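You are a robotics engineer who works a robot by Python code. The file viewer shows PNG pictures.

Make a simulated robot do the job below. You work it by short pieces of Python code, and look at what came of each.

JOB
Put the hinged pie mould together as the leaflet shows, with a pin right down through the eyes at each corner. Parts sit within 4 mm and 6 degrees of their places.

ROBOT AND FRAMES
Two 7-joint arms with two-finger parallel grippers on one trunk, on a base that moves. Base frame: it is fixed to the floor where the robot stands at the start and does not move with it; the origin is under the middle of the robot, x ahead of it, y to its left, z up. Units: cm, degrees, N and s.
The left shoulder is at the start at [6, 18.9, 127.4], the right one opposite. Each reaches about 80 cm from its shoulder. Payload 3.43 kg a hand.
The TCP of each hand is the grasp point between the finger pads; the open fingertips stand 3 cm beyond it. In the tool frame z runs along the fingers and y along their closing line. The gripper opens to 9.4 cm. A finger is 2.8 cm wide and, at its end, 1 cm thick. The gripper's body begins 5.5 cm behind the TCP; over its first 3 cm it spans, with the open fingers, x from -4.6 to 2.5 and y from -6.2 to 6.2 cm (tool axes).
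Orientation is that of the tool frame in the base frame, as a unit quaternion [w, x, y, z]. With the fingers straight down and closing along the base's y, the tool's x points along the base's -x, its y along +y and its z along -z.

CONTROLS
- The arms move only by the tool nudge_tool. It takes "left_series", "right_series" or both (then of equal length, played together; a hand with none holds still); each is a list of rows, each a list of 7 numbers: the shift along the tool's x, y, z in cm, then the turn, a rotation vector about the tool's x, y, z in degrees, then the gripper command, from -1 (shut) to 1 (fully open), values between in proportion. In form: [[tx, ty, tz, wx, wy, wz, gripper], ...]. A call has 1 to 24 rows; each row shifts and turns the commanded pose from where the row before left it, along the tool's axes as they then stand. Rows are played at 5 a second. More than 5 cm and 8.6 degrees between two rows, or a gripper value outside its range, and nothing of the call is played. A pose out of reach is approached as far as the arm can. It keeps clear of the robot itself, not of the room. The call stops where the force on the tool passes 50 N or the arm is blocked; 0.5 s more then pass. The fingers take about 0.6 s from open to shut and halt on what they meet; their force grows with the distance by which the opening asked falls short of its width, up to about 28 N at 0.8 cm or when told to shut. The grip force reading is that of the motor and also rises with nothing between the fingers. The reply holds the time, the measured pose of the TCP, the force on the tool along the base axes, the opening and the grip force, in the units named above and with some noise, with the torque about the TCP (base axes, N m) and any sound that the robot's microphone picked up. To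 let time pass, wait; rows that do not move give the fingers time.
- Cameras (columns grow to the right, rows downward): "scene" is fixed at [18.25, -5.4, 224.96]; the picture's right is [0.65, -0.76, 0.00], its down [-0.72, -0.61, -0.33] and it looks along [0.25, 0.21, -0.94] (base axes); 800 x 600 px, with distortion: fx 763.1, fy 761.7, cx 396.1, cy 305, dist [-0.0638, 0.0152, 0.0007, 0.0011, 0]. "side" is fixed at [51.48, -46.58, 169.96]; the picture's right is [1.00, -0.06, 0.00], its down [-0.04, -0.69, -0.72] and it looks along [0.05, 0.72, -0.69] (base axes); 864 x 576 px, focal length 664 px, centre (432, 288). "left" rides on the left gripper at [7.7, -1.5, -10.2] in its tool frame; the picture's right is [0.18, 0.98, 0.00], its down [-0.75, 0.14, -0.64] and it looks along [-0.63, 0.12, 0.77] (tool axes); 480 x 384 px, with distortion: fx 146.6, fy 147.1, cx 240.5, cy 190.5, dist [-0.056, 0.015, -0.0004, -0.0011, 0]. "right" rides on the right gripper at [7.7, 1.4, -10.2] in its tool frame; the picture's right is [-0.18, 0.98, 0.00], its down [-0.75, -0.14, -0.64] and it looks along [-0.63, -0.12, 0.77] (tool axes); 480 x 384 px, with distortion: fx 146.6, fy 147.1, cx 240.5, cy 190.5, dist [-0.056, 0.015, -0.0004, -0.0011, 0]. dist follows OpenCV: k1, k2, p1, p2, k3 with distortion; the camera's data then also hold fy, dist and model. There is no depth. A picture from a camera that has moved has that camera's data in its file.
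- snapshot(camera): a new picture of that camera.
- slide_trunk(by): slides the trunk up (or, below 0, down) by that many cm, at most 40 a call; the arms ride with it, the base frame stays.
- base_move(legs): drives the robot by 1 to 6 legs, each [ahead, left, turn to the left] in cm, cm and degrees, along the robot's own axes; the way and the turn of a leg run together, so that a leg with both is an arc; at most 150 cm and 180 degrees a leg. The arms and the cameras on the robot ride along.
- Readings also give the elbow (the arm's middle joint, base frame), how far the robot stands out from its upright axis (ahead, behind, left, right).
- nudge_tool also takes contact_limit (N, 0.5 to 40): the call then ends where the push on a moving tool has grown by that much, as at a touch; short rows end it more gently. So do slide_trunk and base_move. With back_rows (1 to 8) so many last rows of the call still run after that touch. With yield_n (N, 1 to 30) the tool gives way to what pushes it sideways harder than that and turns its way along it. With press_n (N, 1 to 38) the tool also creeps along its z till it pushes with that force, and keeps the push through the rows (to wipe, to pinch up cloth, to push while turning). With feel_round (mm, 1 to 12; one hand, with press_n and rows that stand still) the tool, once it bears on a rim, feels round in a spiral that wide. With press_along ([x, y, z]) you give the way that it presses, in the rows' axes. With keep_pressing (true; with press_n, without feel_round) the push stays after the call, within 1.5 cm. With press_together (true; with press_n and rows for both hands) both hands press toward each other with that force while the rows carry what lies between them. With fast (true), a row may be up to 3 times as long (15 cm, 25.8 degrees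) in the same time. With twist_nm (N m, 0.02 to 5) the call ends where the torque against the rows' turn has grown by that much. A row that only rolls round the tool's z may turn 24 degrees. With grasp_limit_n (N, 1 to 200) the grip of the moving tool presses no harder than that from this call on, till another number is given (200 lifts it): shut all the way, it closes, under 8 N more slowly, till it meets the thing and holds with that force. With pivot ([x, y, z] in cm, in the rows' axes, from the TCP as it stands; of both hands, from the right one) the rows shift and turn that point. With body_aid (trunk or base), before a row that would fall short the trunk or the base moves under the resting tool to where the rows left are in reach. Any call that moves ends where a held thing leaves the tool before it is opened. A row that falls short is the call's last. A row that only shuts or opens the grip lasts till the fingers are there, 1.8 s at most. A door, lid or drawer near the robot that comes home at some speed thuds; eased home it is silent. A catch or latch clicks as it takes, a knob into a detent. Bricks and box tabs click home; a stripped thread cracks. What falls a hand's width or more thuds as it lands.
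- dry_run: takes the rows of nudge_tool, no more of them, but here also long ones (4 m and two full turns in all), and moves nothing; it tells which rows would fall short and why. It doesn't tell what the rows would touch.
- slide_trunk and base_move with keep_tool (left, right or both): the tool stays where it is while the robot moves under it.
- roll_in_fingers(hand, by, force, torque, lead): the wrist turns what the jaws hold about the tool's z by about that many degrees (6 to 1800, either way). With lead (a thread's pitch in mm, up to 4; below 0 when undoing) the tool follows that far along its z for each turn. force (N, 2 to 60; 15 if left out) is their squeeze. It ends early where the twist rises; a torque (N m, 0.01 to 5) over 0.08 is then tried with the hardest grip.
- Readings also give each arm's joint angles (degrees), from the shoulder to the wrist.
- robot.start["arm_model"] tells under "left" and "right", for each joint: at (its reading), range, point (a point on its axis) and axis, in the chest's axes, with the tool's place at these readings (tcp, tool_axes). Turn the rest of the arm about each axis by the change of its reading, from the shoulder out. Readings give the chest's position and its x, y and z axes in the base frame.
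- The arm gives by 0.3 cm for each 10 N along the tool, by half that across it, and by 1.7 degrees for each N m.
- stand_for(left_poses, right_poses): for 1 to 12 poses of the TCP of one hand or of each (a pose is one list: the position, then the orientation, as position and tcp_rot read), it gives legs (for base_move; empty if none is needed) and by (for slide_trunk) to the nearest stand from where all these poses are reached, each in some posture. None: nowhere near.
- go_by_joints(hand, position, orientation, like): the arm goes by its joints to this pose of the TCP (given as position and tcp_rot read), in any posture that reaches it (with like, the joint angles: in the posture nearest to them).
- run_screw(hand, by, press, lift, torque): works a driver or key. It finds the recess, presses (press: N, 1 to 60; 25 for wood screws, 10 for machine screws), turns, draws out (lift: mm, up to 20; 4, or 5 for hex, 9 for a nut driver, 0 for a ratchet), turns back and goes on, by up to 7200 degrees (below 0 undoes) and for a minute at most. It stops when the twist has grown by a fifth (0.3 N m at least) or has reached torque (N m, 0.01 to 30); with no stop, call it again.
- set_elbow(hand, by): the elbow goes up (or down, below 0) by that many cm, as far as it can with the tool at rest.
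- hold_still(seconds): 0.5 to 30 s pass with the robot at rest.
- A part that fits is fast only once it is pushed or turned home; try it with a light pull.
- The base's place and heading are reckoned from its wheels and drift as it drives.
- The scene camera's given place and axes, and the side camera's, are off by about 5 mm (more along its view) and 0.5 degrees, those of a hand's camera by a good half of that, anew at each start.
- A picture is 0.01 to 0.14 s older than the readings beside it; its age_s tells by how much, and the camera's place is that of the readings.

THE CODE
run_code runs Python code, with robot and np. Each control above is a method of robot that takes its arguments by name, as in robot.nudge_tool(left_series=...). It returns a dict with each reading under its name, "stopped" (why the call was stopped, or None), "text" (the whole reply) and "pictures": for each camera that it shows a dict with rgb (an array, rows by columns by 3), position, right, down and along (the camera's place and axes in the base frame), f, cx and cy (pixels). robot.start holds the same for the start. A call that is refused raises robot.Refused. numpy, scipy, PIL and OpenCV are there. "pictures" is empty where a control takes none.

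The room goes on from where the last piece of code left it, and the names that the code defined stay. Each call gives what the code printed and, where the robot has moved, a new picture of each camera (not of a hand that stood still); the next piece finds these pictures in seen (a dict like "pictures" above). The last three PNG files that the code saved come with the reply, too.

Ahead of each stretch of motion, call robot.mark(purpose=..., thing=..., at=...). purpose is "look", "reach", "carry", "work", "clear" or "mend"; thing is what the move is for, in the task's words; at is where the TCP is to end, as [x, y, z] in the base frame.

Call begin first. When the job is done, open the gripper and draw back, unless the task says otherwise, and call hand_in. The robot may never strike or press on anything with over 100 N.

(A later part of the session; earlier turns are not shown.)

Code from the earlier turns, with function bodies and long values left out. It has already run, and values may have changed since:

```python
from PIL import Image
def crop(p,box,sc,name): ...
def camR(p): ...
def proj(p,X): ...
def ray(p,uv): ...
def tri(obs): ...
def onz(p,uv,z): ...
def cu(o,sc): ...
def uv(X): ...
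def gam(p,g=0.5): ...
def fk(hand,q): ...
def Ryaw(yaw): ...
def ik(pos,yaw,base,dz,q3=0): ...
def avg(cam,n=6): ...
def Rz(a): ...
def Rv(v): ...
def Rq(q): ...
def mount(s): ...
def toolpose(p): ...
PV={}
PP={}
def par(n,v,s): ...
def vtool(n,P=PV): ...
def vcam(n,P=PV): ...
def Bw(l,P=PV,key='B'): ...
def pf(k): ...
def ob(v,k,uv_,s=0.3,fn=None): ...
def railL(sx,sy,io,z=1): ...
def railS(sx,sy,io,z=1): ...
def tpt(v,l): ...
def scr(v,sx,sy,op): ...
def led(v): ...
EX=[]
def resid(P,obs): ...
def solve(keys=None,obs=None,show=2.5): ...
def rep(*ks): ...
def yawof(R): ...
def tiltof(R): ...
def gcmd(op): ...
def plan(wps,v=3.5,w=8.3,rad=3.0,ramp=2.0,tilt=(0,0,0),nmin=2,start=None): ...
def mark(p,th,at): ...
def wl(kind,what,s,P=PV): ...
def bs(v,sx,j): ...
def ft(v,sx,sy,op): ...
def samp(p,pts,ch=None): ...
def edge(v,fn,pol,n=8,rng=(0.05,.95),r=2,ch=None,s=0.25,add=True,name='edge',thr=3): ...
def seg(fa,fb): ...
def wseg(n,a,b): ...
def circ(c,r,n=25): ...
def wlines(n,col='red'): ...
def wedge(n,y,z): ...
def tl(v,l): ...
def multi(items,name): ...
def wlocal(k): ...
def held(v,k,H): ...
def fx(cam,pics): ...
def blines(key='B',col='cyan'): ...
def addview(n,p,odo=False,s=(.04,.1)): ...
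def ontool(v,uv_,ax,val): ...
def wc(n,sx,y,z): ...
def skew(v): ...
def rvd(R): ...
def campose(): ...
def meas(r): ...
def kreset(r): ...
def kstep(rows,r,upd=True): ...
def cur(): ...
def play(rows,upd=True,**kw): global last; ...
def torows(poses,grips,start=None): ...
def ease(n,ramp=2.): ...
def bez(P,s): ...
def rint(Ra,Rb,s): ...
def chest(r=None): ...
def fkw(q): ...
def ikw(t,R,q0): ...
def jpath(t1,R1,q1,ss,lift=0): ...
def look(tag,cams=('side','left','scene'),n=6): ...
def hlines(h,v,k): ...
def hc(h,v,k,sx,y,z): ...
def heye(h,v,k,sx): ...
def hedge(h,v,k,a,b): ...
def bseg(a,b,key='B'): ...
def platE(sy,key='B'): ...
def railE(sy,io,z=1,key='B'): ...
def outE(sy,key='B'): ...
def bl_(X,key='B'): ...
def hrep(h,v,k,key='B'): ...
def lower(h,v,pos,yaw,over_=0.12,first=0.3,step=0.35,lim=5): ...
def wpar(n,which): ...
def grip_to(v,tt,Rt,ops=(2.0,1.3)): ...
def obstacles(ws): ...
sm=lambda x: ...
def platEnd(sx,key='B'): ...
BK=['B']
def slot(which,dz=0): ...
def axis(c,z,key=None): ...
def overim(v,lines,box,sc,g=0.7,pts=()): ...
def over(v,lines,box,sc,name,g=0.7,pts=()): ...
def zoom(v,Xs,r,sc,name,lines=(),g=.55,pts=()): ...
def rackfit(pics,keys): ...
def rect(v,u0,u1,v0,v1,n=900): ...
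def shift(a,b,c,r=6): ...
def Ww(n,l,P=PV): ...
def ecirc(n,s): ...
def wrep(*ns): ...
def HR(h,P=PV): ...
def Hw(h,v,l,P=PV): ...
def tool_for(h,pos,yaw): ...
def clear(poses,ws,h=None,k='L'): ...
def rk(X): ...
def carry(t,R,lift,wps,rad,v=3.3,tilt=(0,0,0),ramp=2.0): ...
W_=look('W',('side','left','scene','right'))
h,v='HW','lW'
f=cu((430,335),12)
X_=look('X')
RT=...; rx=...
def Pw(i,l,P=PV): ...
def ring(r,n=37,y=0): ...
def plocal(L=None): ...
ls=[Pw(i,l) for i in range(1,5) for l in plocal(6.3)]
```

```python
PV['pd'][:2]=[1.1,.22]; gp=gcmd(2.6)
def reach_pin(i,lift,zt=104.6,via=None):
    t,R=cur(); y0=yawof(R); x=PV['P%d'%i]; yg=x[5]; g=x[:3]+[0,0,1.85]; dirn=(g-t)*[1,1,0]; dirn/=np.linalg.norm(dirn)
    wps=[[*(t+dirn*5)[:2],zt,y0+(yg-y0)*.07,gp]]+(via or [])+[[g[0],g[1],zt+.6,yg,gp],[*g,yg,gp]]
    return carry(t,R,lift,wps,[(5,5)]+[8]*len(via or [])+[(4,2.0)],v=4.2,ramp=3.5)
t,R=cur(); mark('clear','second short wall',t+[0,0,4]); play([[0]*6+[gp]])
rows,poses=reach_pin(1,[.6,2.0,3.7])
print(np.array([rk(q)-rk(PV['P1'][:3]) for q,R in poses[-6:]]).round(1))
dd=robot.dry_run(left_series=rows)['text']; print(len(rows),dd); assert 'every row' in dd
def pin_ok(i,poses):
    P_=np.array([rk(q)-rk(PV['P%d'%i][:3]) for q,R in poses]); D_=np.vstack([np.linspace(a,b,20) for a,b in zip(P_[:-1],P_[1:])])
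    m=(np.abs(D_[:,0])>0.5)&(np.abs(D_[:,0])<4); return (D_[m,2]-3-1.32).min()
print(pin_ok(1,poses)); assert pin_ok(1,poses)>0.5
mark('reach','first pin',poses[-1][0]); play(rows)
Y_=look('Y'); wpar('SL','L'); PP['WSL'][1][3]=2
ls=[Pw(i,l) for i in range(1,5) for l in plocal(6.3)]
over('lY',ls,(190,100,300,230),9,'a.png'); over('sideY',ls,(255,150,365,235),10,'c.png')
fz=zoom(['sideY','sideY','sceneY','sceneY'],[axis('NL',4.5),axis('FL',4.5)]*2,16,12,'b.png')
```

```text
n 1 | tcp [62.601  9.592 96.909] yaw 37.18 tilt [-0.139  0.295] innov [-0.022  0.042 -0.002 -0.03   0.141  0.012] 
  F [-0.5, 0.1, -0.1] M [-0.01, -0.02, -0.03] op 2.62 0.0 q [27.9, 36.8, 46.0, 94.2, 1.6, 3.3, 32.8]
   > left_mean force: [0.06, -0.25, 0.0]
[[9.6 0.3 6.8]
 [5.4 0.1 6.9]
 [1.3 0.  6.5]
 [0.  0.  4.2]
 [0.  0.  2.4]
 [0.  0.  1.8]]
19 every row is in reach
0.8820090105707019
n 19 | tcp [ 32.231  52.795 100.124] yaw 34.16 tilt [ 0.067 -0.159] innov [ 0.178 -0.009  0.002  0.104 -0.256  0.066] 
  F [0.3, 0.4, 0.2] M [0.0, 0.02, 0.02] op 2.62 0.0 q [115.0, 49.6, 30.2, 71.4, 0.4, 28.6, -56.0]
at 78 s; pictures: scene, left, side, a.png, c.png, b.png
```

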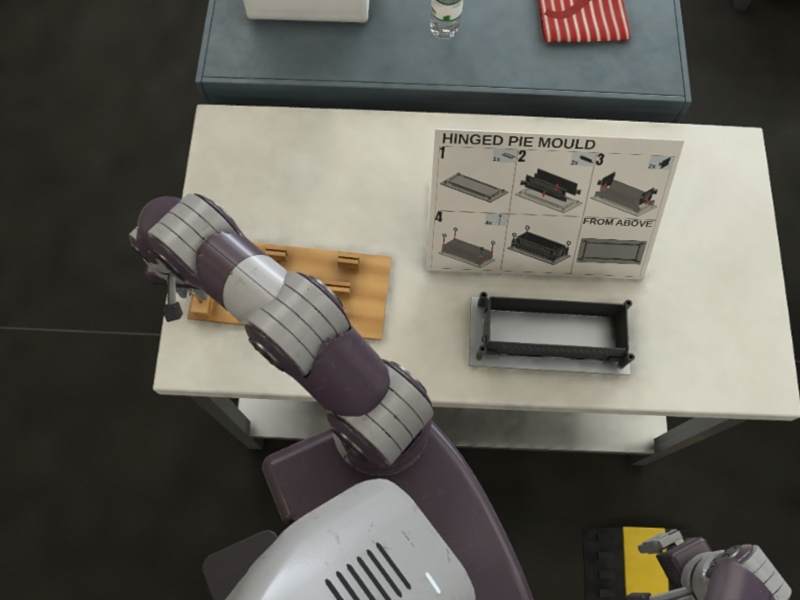

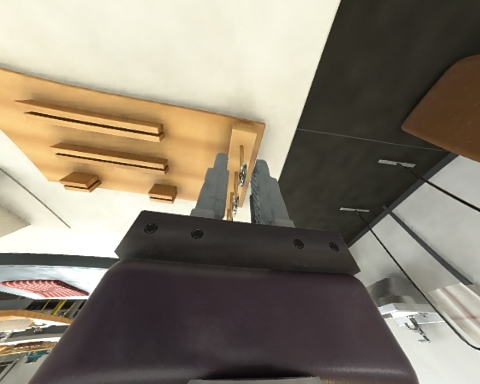

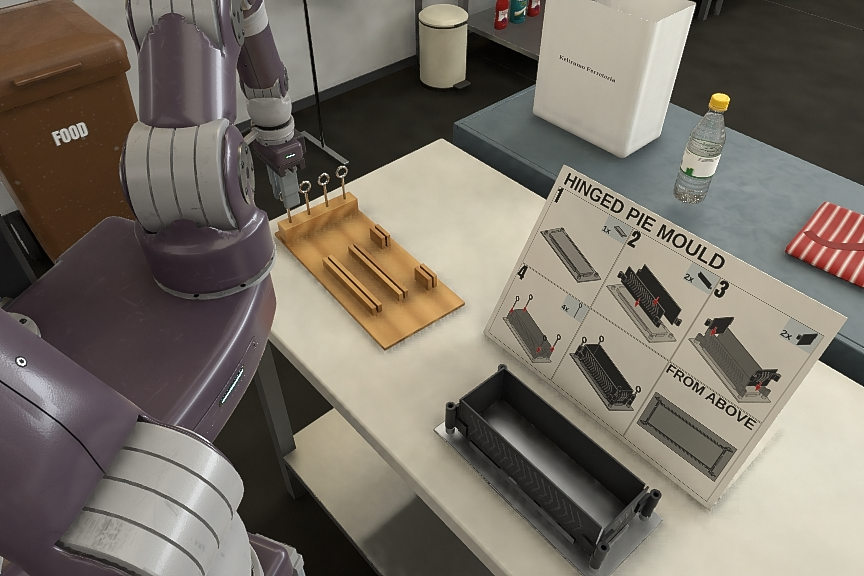

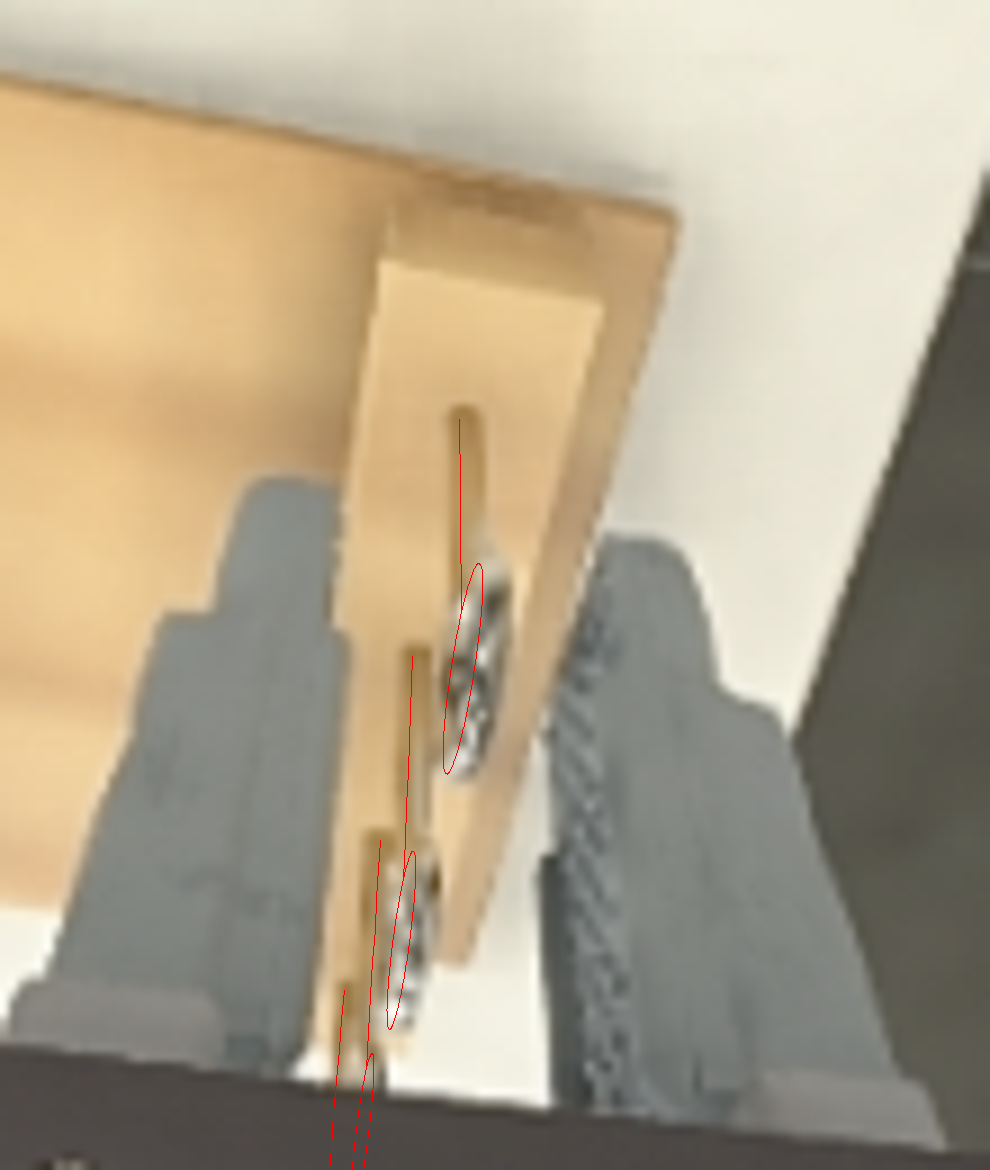

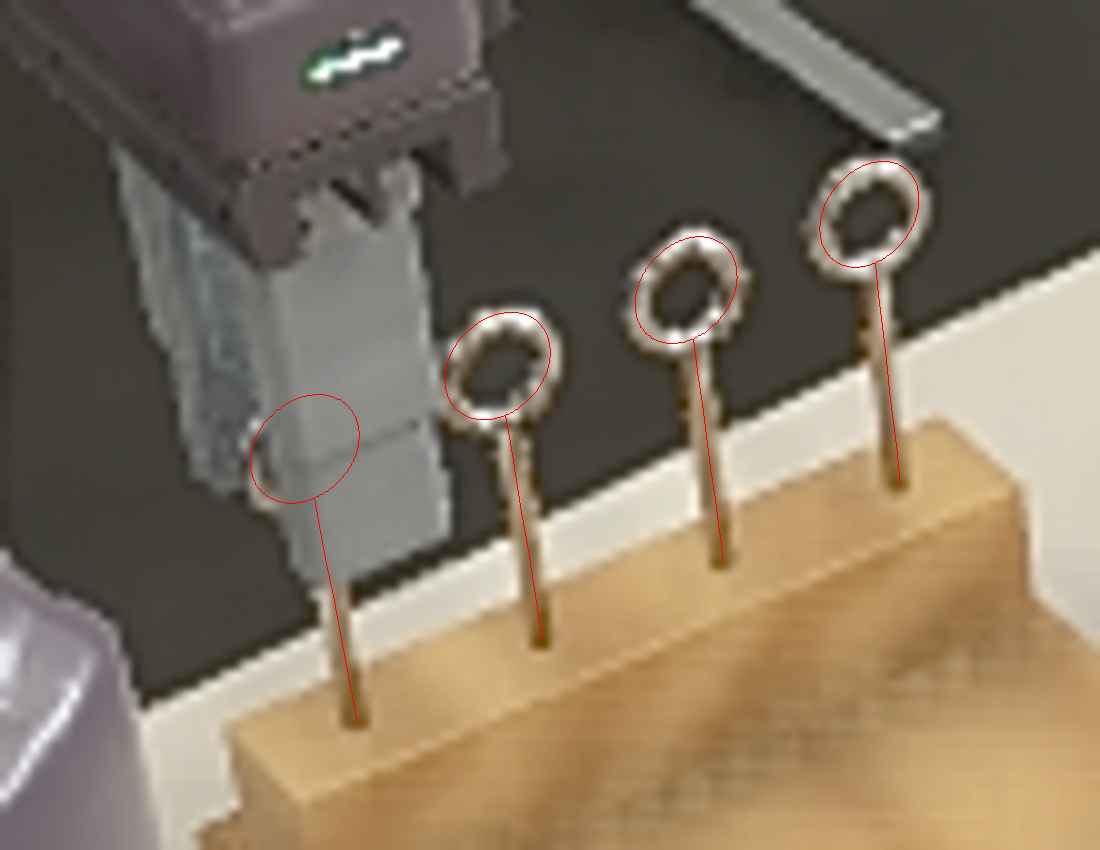

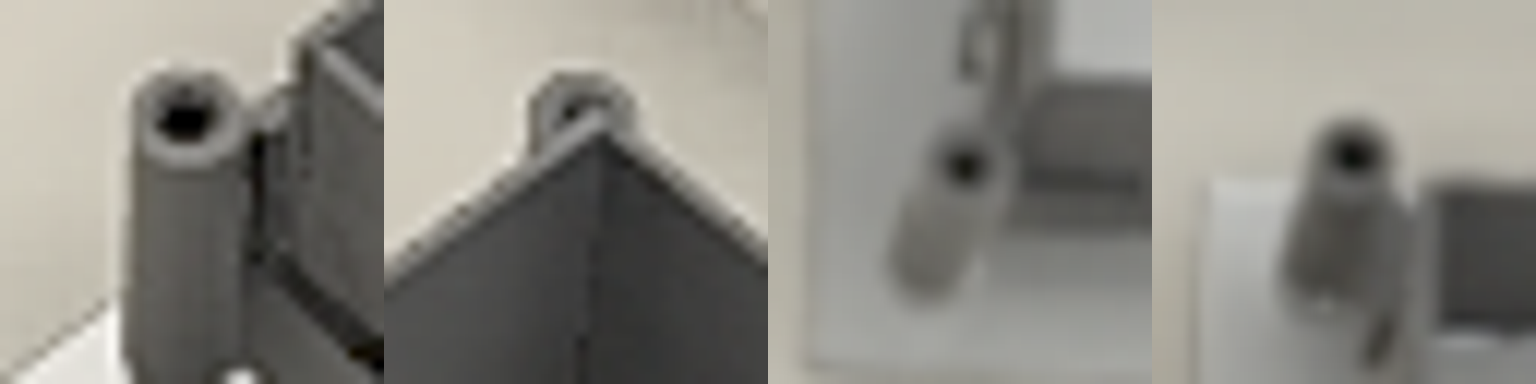

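```python
ob('sideY','eyeSLL',fz(186,117),.2); ob('sideY','eyeSLR',fz(582,113),.35); ob('sceneY','eyeSLL',fz(965,165),.25); ob('sceneY','eyeSLR',fz(1354,153),.25)
EX.append(lambda P:((P['WSL'][:3]-P['B'][:3])@Rz(P['B'][3]))[:1]/0.05+12.24/0.05)
par('pb',[6.35],.3)
pc=lambda i:(lambda P:Pw(i,[0,0,0],P)); pbs=lambda i:(lambda P:Pw(i,[0,0,-P['pb'][0]],P))
f=cu((190,100),9)
for fn,q,s in [(pc(1),(475,665),.4),(pbs(1),(464,417),.3),(pc(2),(413,940),.4),(pbs(2),(417,655),.3),(pbs(3),(380,838),.3),(pbs(4),(347,990),.4)]: ob('lY','pin',f(*q),s,fn)
f=cu((270,158),14)
for i,(a,b) in enumerate([((219,520),(287,897)),((486,405),(545,786)),((751,296),(799,675)),((1006,192),(1043,566))]): ob('sideX','pin',f(*a),.25,pc(i+1)); ob('sideX','pin',f(*b),.3,pbs(i+1))
f=cu((180,215),12)
for i,(a,b) in enumerate([((147,900),(249,1043)),((201,650),(300,802)),((251,405),(348,567)),((307,168),(398,338))]): ob('sceneX','pin',f(*a),.4,pc(i+1)); ob('sceneX','pin',f(*b),.3,pbs(i+1))
f=cu((255,150),10); ob('sideY','led',f(318,73),.4,led('lY'))
EX.append(lambda P:np.diff([P['P%d'%i][2] for i in range(1,5)])/0.01)
PP['pd'][0][:2]=[1.1,.22]
solve(show=4); rep('P1','P2','P3','P4','pb','v_lY'); wrep('SL')
def pin_grip(i,v):
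    t,R=vtool(v); x=PV['P%d'%i]; print('ring in tool',R.T@(x[:3]-t),'base',R.T@(pbs(i)(PV)-t))
    g=Pw(i,[0,0,-4.5]); g[2]=x[2]+1.85; assert np.linalg.norm(g-t)<.5
    r=play(grip_to(v,g,Ryaw(x[5]),ops=(2.0,1.4))); assert 0.15<r['left_opening']<0.6
pin_grip(1,'lY')
Z_=look('Z',('side','left'))
multi([(gam(Z_['left'],.7),(205,110,285,215),9),(gam(Z_['side'],.7),(260,160,330,235),12)],'a.png')
```

```text
rms 0.7151021439693241
   lC edge [1.364 0.   ]
   lC edge [-1.212  0.   ]
P1 [32.04  52.875 98.21  -0.282  0.179 34.137] +- [0.036 0.046 0.048 0.361 0.364 1.5  ]
P2 [35.376 55.161 98.211 -0.453  0.327 34.137] +- [0.038 0.049 0.047 0.383 0.401 1.5  ]
P3 [38.709 57.374 98.212 -0.192  0.434 34.137] +- [0.042 0.059 0.048 0.46  0.437 1.5  ]
P4 [42.037 59.558 98.213  0.037  0.297 34.137] +- [0.043 0.06  0.048 0.472 0.452 1.5  ]
pb [6.242] +- [0.045]
v_lY [ 0.015 -0.01  -0.003  0.016 -0.007 -0.003] +- [0.03  0.031 0.034 0.076 0.076 0.078]
SL bot [-12.239  -4.261   0.   ] top [-12.294  -4.262   7.555] eye [-13.227  -5.11    5.963]
SL bot [-12.25    4.242   0.001] top [-12.305   4.242   7.555] eye [-13.24    5.088   5.964]
ring in tool [0.14  0.201 1.912] base [0.185 0.175 8.154]
n 3 | tcp [ 32.056  52.916 100.104] yaw 34.00 tilt [-0.098  0.022] innov [ 0.094  0.119  0.096 -0.176 -0.096 -0.3  ] 
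  F [-0.4, 0.3, -0.2] M [0.05, 0.0, 0.01] op 0.32 28.2 q [115.2, 50.1, 29.8, 70.9, 0.1, 29.4, -56.3]
at 79 s; pictures: scene, left, side, a.png
```

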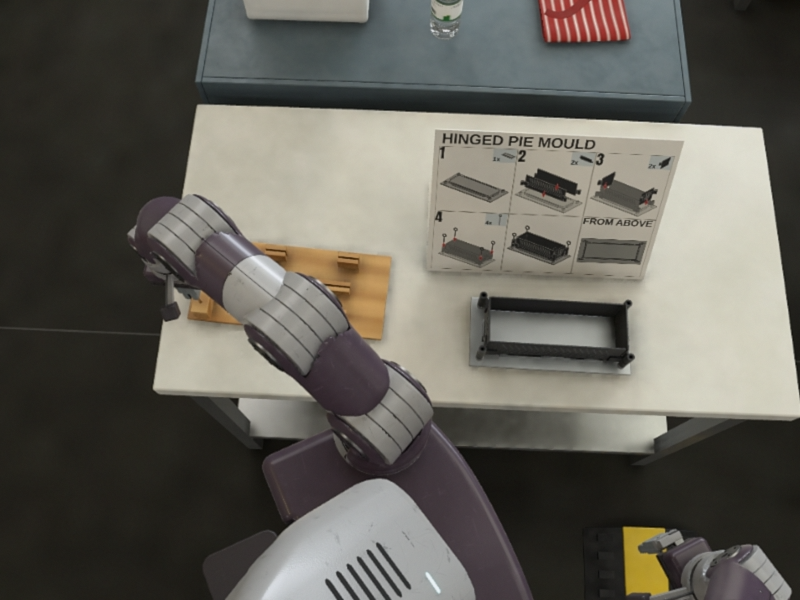

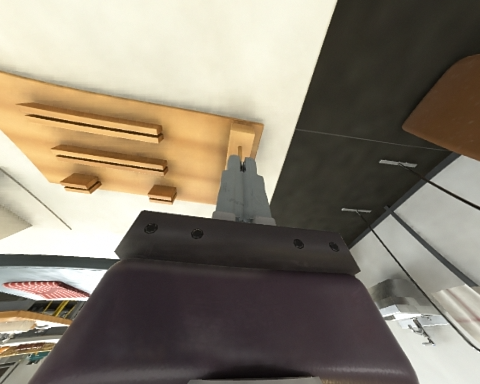

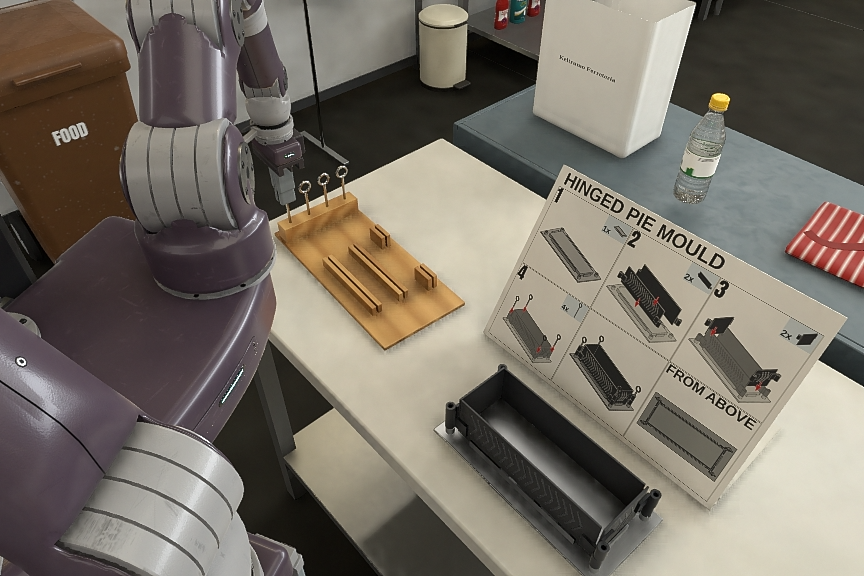

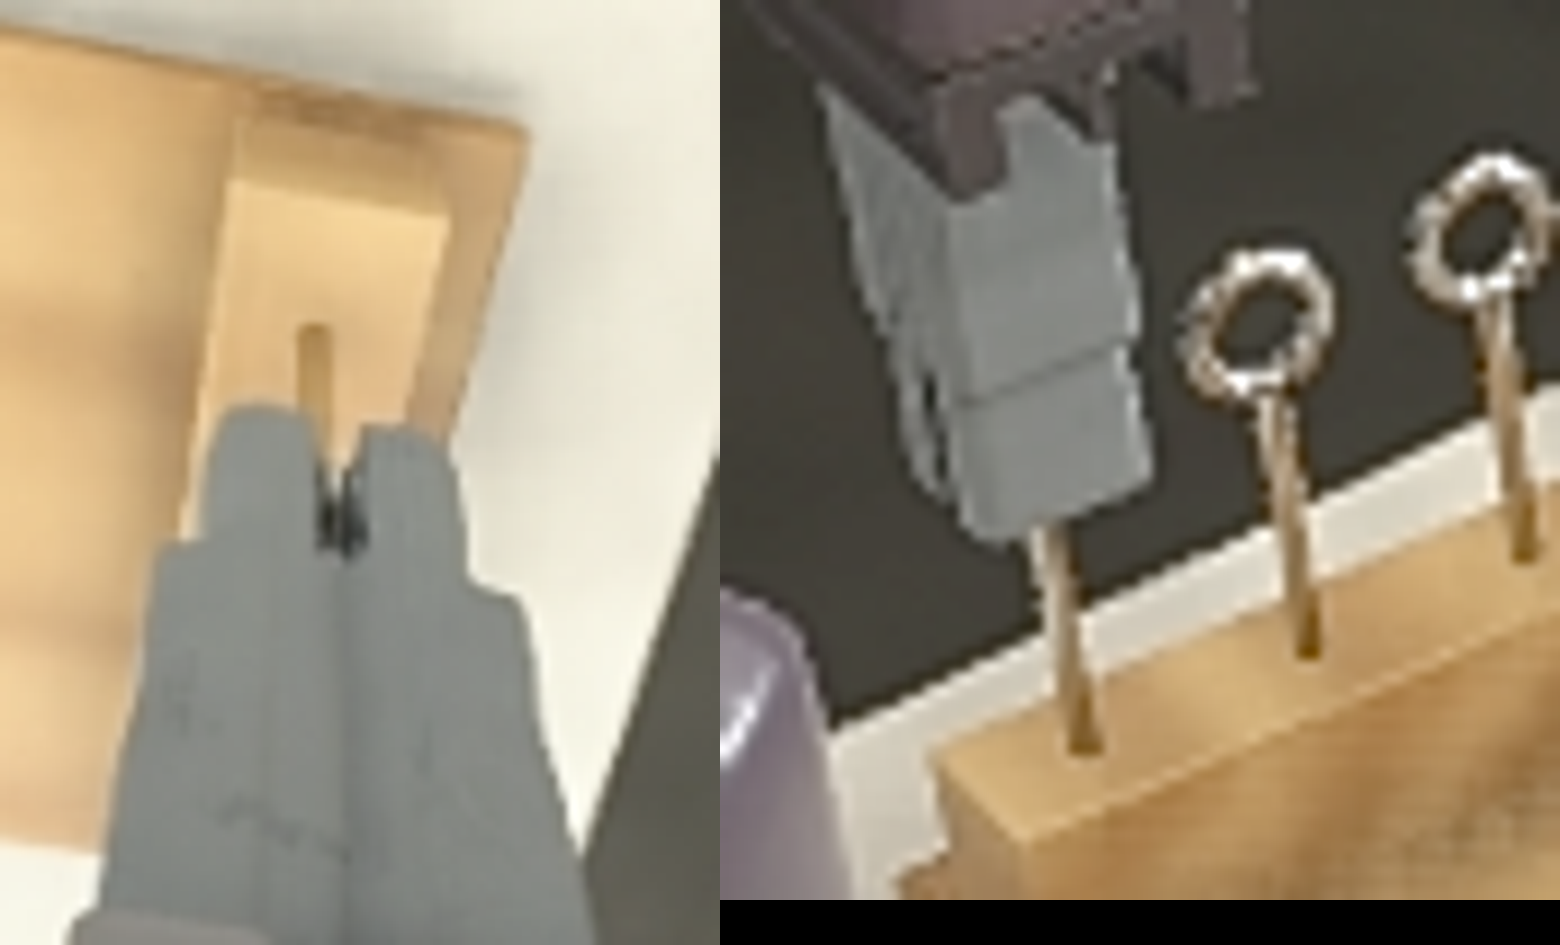

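```python
EY={'FR':('SRL','LFR'),'NR':('SRR','LNL'),'FL':('SLR','LFL'),'NL':('SLL','LNR')}
TL=[11.3]
def pin_carry(c,hover=1.0,zt=109.7,v=4.4,e=None):
    t,R=cur(); y0=yawof(R); e=pf('eye'+EY[c][0])(PV) if e is None else e; yd=PV[BK[0]][3]; d=e+[0,0,TL[0]+hover]; dirn=(d-t)*[1,1,0]; Ld=np.linalg.norm(dirn); dirn/=Ld
    wps=[[t[0],t[1],t[2]+5.6,y0,-1],[*(t+dirn*Ld*.35)[:2],zt,y0+(yd-y0)*.35,-1],[d[0],d[1],zt,yd,-1],[*d,yd,-1]]
    rows,poses=carry(t,R,[.6,2.1,4.1],wps,[(1.5,4),9,(4,1.5)],v=v,ramp=3.5)
    print(np.array([bl_(q)-[0,0,TL[0]] for q,R in poses[-5:]]).round(1)); cl_=clear(poses,['LF','LN']); 
    dd=robot.dry_run(left_series=rows[:24])['text']; print(len(rows),dd,cl_[1].min()); assert 'every row' in dd and cl_[1].min()>3 and len(rows)<=24
    return rows,d
rows,d=pin_carry('FR',v=4.6)
mark('carry','first pin',axis('FR',11.3)); play(rows)
a1=look('a1',('side','left','scene','right'))
def Hp(h,v,z,P=PV):
    """point on the held pin's axis, z cm above its tip; h = ring x, tip x, tip y, tip z in the tool"""
    t,R=vtool(v,P); x=P[h]; tip=x[1:4]; u=np.array([x[0],0,1.87])-tip; return t+R@(tip+u/np.linalg.norm(u)*z)
par('Q1',[0,0,0,11.3],[.08,.15,.1,.5])
def pshow(h,tag,c,vs=('l','side','scene')):
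    e=pf('eye'+EY[c][0])(PV); ls=[np.array([Hp(h,'l'+tag,0),Hp(h,'l'+tag,8)]),(circ(e,.68),'cyan')]; m=(e+Hp(h,'l'+tag,2))/2
    zoom([v+tag for v in vs],[m]*len(vs),20,13,'a.png',ls); return zoom([v+tag for v in vs],[m]*len(vs),20,13,'b.png')
fz=pshow('Q1','a1','FR')
```

```text
[[ 4.9  4.8  9.9]
 [ 9.5  5.   9.9]
 [12.6  5.1  9.3]
 [13.2  5.2  7.6]
 [13.2  5.2  7. ]]
23 every row is in reach 11.9
n 23 | tcp [ 82.006  -7.768 106.649] yaw -53.04 tilt [0.225 0.067] innov [-0.129 -0.067 -0.128  0.322  0.095  0.143] 
  F [0.2, 0.4, 0.2] M [0.01, 0.0, 0.0] op 0.32 27.7 q [7.5, 57.4, 17.5, 56.2, -0.3, 49.0, -35.1]
at 85 s; pictures: scene, left, side, a.png, b.png
```

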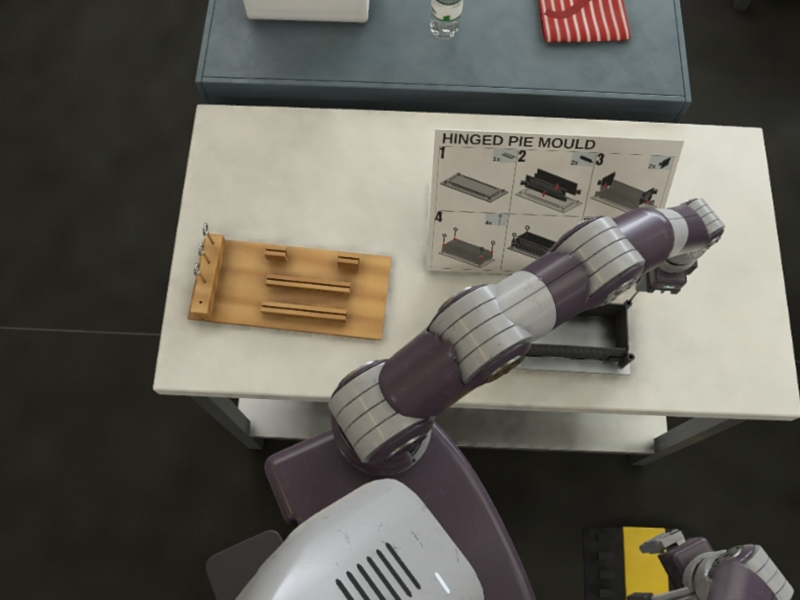

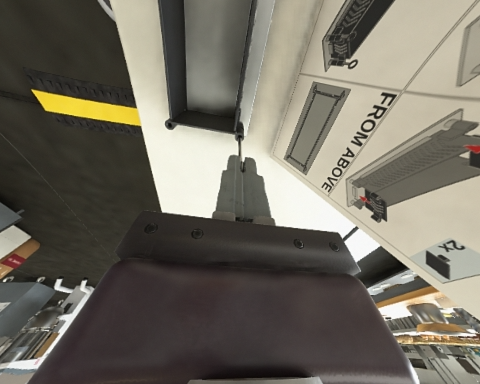

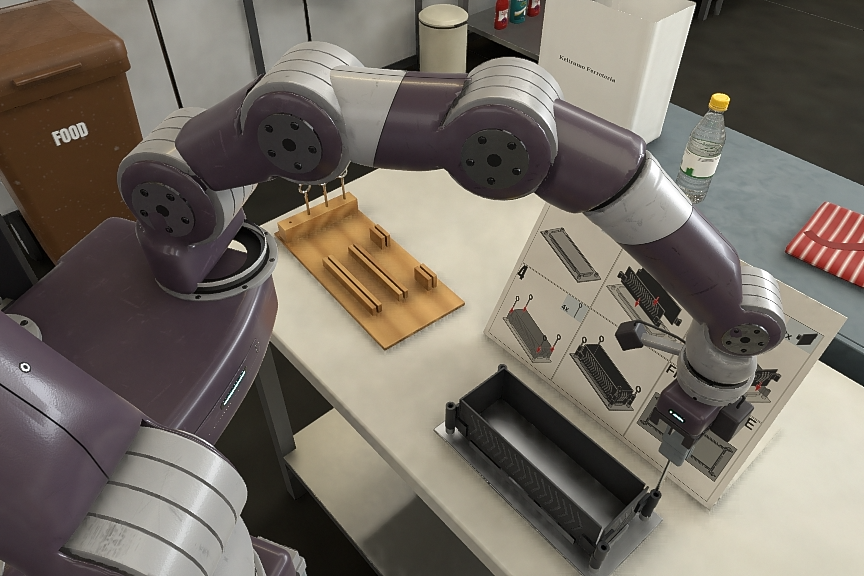

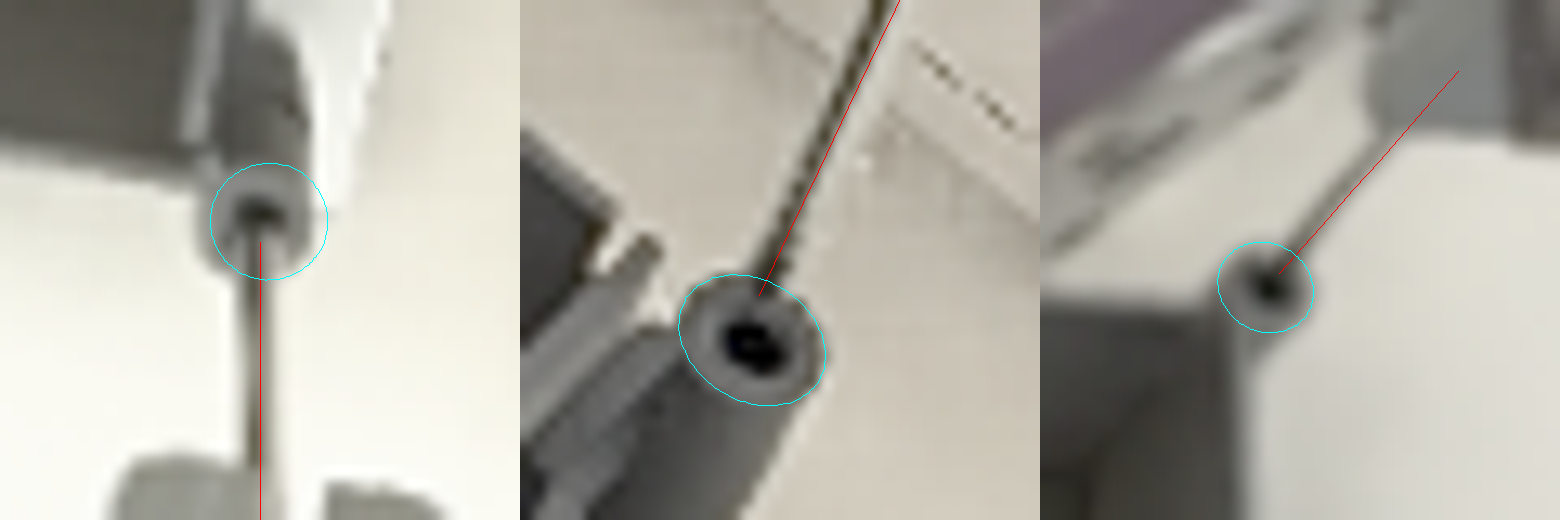

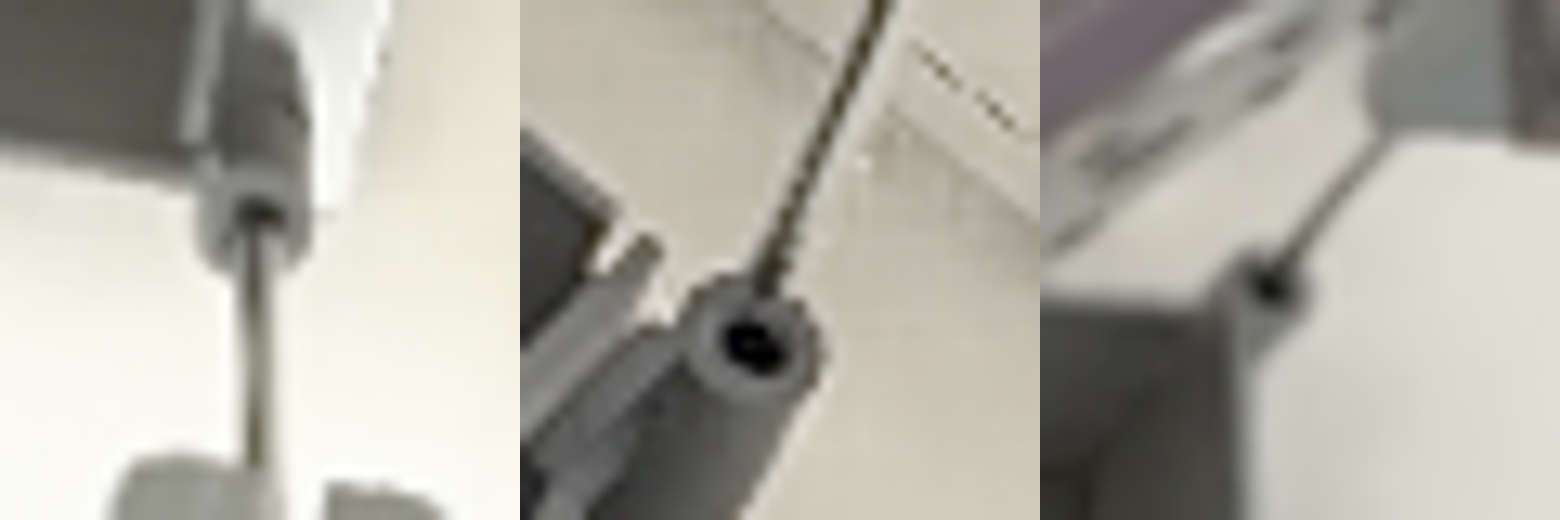

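```python
def pax(h,v): return lambda P:np.linspace(Hp(h,v,0,P),Hp(h,v,8.3,P),12)
def ptip(h,v): return lambda P:Hp(h,v,0,P)
h,v='Q1','la1'
ob(v,'eyeSRL',fz(257,221),.2)
for vv,q,s in [(v,(258,300),.2),(v,(262,440),.25),('sidea1',(780,260),.25),('sidea1',(870,50),.3),('scenea1',(1338,206),.35)]: ob(vv,'pax',fz(*q),s,pax(h,v))
ob('sidea1','tip',fz(763,297),.5,ptip(h,v)); ob(v,'tip',fz(257,240),.5,ptip(h,v))
ob('lZ','pb',np.array([205+313/9,110+337/9]),.3,lambda P:Hp('Q1','lZ',P['Q1'][3]-8.13,P))
print(edge(v,wedge('LN',1,1),0,rng=(.05,.45),n=4)); print(edge(v,wedge('SR',1,1),0,rng=(.35,.65),n=3))
def prep(h,v,c):
    solve(show=6); rep(h,'v_'+v)
    print('tip',bl_(Hp(h,v,0),BK[0]),'6 up',bl_(Hp(h,v,6),BK[0]),'upper',bl_(pf('eye'+EY[c][0])(PV),BK[0]),'lower',bl_(pf('eye'+EY[c][1])(PV),BK[0]),'sock',bl_(axis(c,1.2),BK[0]))
prep(h,v,'FR')
```

```text
[-1.35 -1.45 -1.65]
[-0.75 -0.55 -0.85]
rms 0.7139305526889984
Q1 [ 0.072 -0.029 -0.028 11.388] +- [0.056 0.033 0.027 0.113]
v_la1 [ 0.045  0.06  -0.03   0.048 -0.071 -0.048] +- [0.026 0.029 0.035 0.077 0.075 0.076]
tip [13.154  5.122  6.703] 6 up [13.118  5.12  12.703] upper [13.225  5.145  5.963] lower [13.097  5.148  3.55 ] sock [13.161  5.098  1.2  ]
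at 85 s; pictures: none, as the robot has not moved
```

```python
def pin_insert(h,v,c,xy,lim=4,over_=0.2):
    t,R=vtool(v); x=PV[h]; tip=x[1:4]; u=R@(np.array([x[0],0,1.87])-tip); u/=np.linalg.norm(u)
    Rd=Rv(np.degrees(np.cross(u,[0,0,1])))@R; z0=bl_(t+R@tip,BK[0])[2]
    zs=[z0-.15,z0-.3]+list(np.linspace(z0-.3,5.6,4)[1:])+list(np.linspace(5.6,0.45,12)[1:])+[0.15,-over_]
    poses=[(Bw([xy[0],xy[1],z],PV,BK[0])-Rd@tip,Rd) for z in zs]
    r=play(torows(poses,[-1]*len(poses),start=(t,R)),contact_limit=lim); t,R=cur(); print('tip now',bl_(t+R@tip,BK[0])); return r
mark('work','first pin',axis('FR',11.39))
r=pin_insert('Q1','la1','FR',(13.18,5.13))
b1=look('b1')
for k in ['baseNL','eyeSRR','eyeSLL','LNtopR']:
    print(k,shift(a1['side'],b1['side'],proj(vcam('side'),pf(k)(PV))[0],4))
multi([(gam(b1['left'],.6),(195,100,285,215),8),(gam(b1['side'],.6),(610,440,700,545),9)],'a.png')
```

```text
n 18 | tcp [82.003 -7.771 99.845] yaw -53.07 tilt [0.333 0.156] innov None 
  F [-0.6, 0.3, 0.1] M [0.01, -0.02, -0.01] op 0.32 27.8 q [7.5, 67.2, 17.4, 50.5, -0.3, 45.1, -35.1]
   > stopped in row 18 (left hand): the force on the tool changed by as much as was asked; the commanded pose now lies on the row's line, as far along as the tool got
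tip now [13.159  5.033 -0.066]
baseNL (array([ 0., -0.]), 0.2)
eyeSRR (array([-0.17, -0.24]), 2.2)
eyeSLL (array([-0.06, -0.08]), 2.2)
LNtopR (array([-0.12, -0.07]), 1.9)
at 89 s; pictures: scene, left, side, a.png
```

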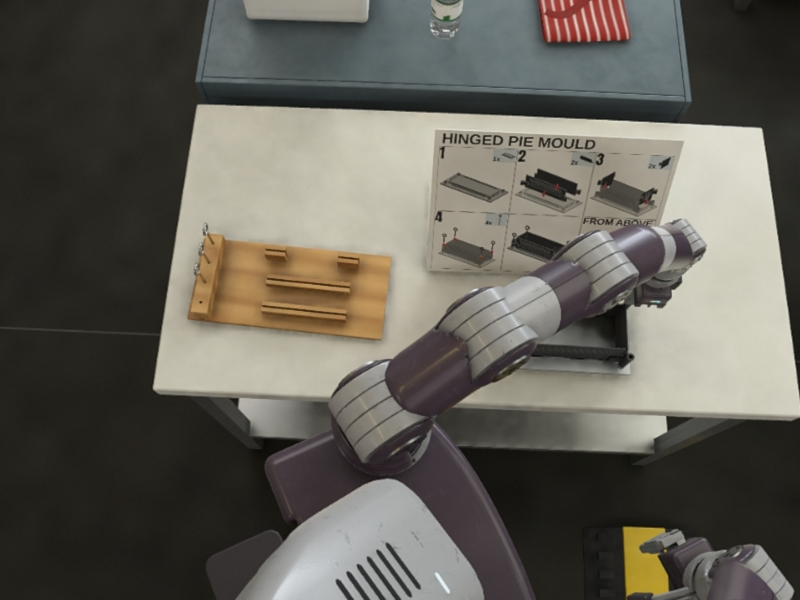

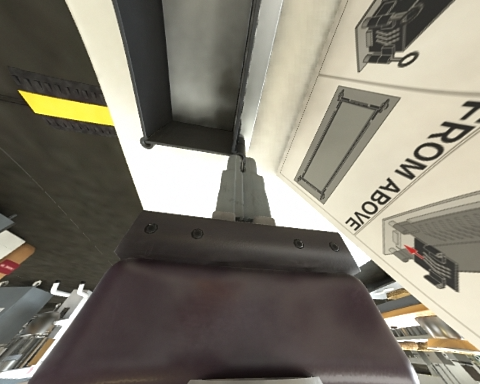

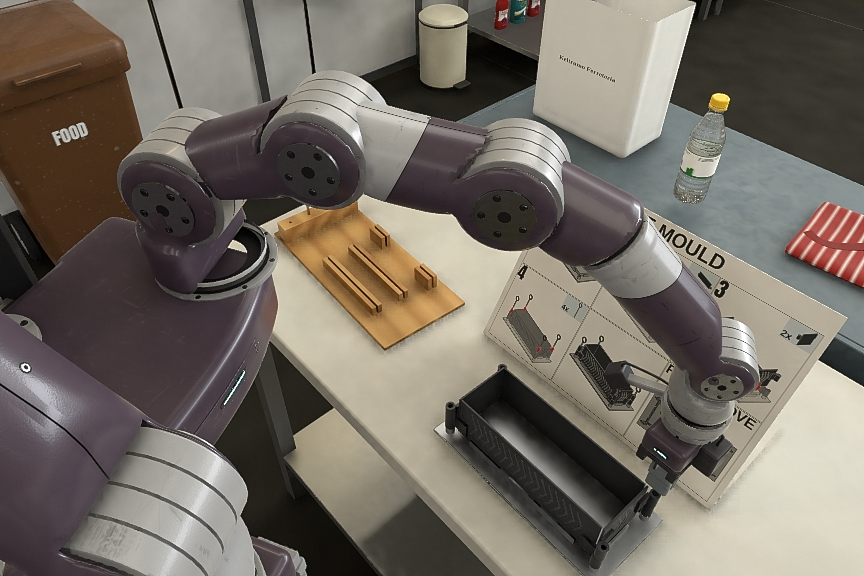

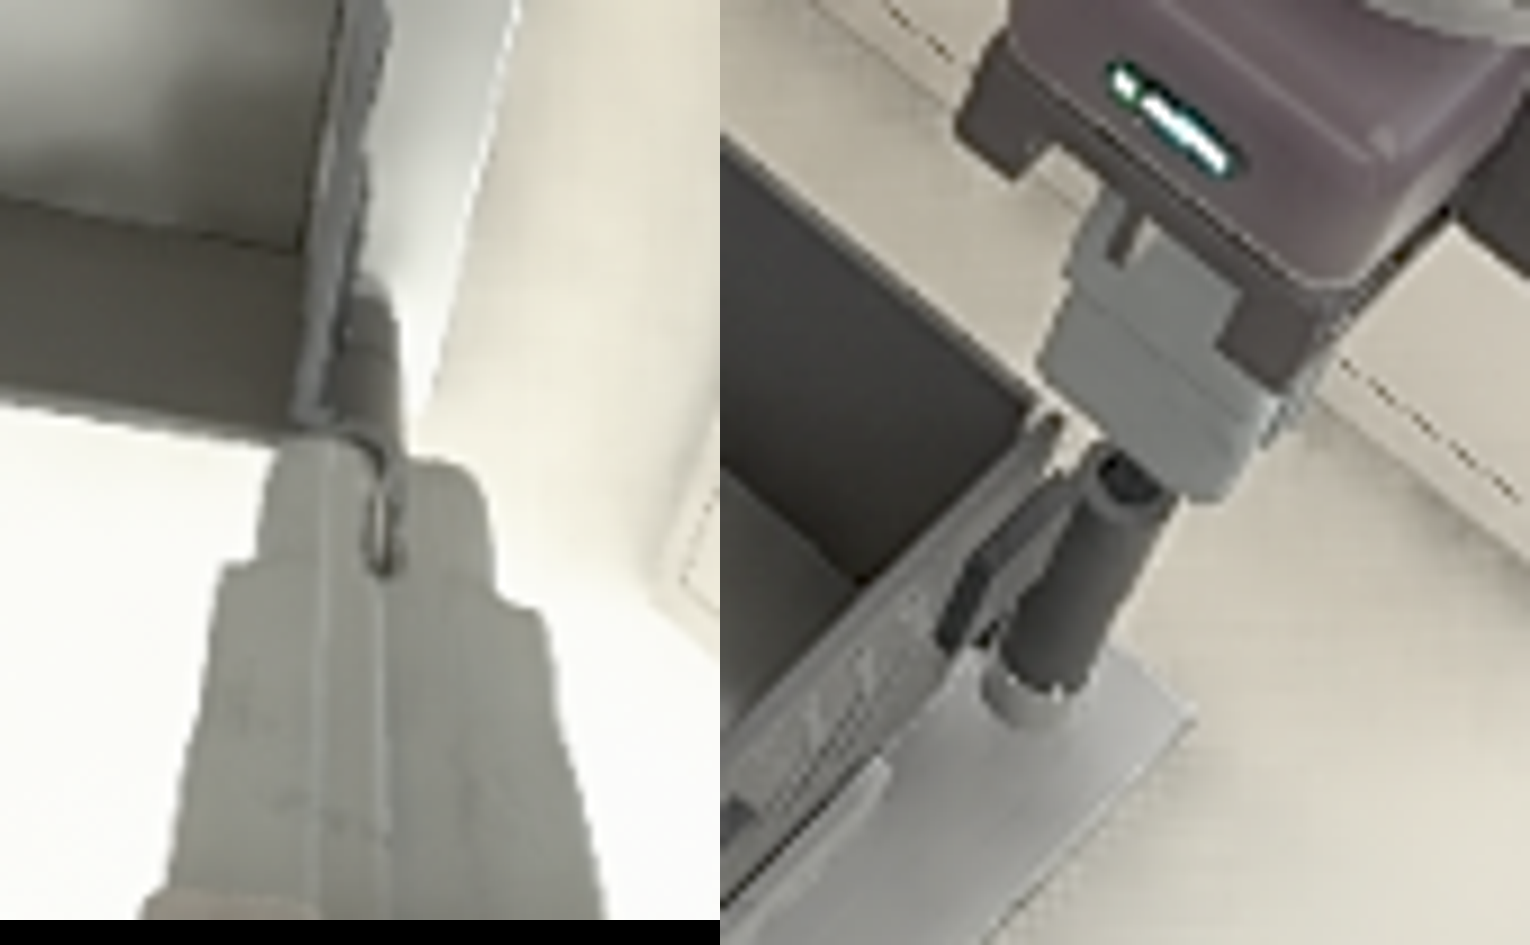

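```python
def go_pin(i,prev,name,tag):
    t,R=cur(); mark('clear',prev,t+[0,0,4]); play([[0]*6+[gp]])
    t,R=cur(); y0=yawof(R); x=PV['P%d'%i]; yg=x[5]; g=x[:3]+[0,0,1.85]; dirn=(g-t)*[1,1,0]; dirn/=np.linalg.norm(dirn)
    for v in (4.2,4.4,4.6,4.75,4.9):
        wps=[[*(t+dirn*5)[:2],104.9,y0+(yg-y0)*.07,gp],[g[0],g[1],105.4,yg,gp],[*g,yg,gp]]
        rows,poses=carry(t,R,[.6,2.0,3.7],wps,[(5,5),(4,2.0)],v=v,ramp=3.5)
        if len(rows)<=24 and pin_ok(i,poses)>0.6: break
    dd=robot.dry_run(left_series=rows)['text']; cl_=clear(poses,['LF','LN']); print(len(rows),dd,pin_ok(i,poses),cl_[1].min()); assert 'every row' in dd and pin_ok(i,poses)>0.5 and cl_[1].min()>3
    mark('reach',name,poses[-1][0]); play(rows)
    pics=look(tag); ls=[Pw(j,l) for j in range(i,5) for l in plocal(PV['pb'][0])]
    a=overim('l'+tag,ls,(205,120,275,225),10); b=overim('side'+tag,ls,(275,140,365,235),10)
    o=Image.new('RGB',(1600,1050)); o.paste(a,(0,0)); o.paste(b,(700,0)); o.save('a.png'); return pics
c2=go_pin(2,'first pin','second pin','c2')
fz=zoom(['sidec2','sidec2','scenec2','scenec2'],[axis('NR',6),axis('FR',7.5)]*2,20,10,'b.png',pts=[pf('eyeSRR')(PV),axis('FR',9.45)])
```

```text
n 1 | tcp [81.996 -7.775 99.834] yaw -53.07 tilt [0.335 0.17 ] innov [-0.015 -0.009 -0.023  0.003  0.027  0.   ] 
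  F [-0.3, -0.2, -0.3] M [0.01, -0.03, -0.04] op 2.65 0.1 q [7.5, 67.2, 17.4, 50.5, -0.3, 45.1, -35.1]
   > left_mean force: [-0.06, 0.22, -0.07]
24 every row is in reach 1.0647856330165288 8.8
n 24 | tcp [ 35.548  55.254 100.237] yaw 34.00 tilt [-0.126  0.118] innov [ 0.187  0.092  0.19  -0.202  0.155 -0.182] 
  F [-0.3, -0.7, 0.4] M [0.0, 0.0, -0.04] op 2.65 0.1 q [110.8, 54.5, 26.5, 65.1, -0.2, 34.1, -51.5]
at 96 s; pictures: scene, left, side, a.png, b.png
```

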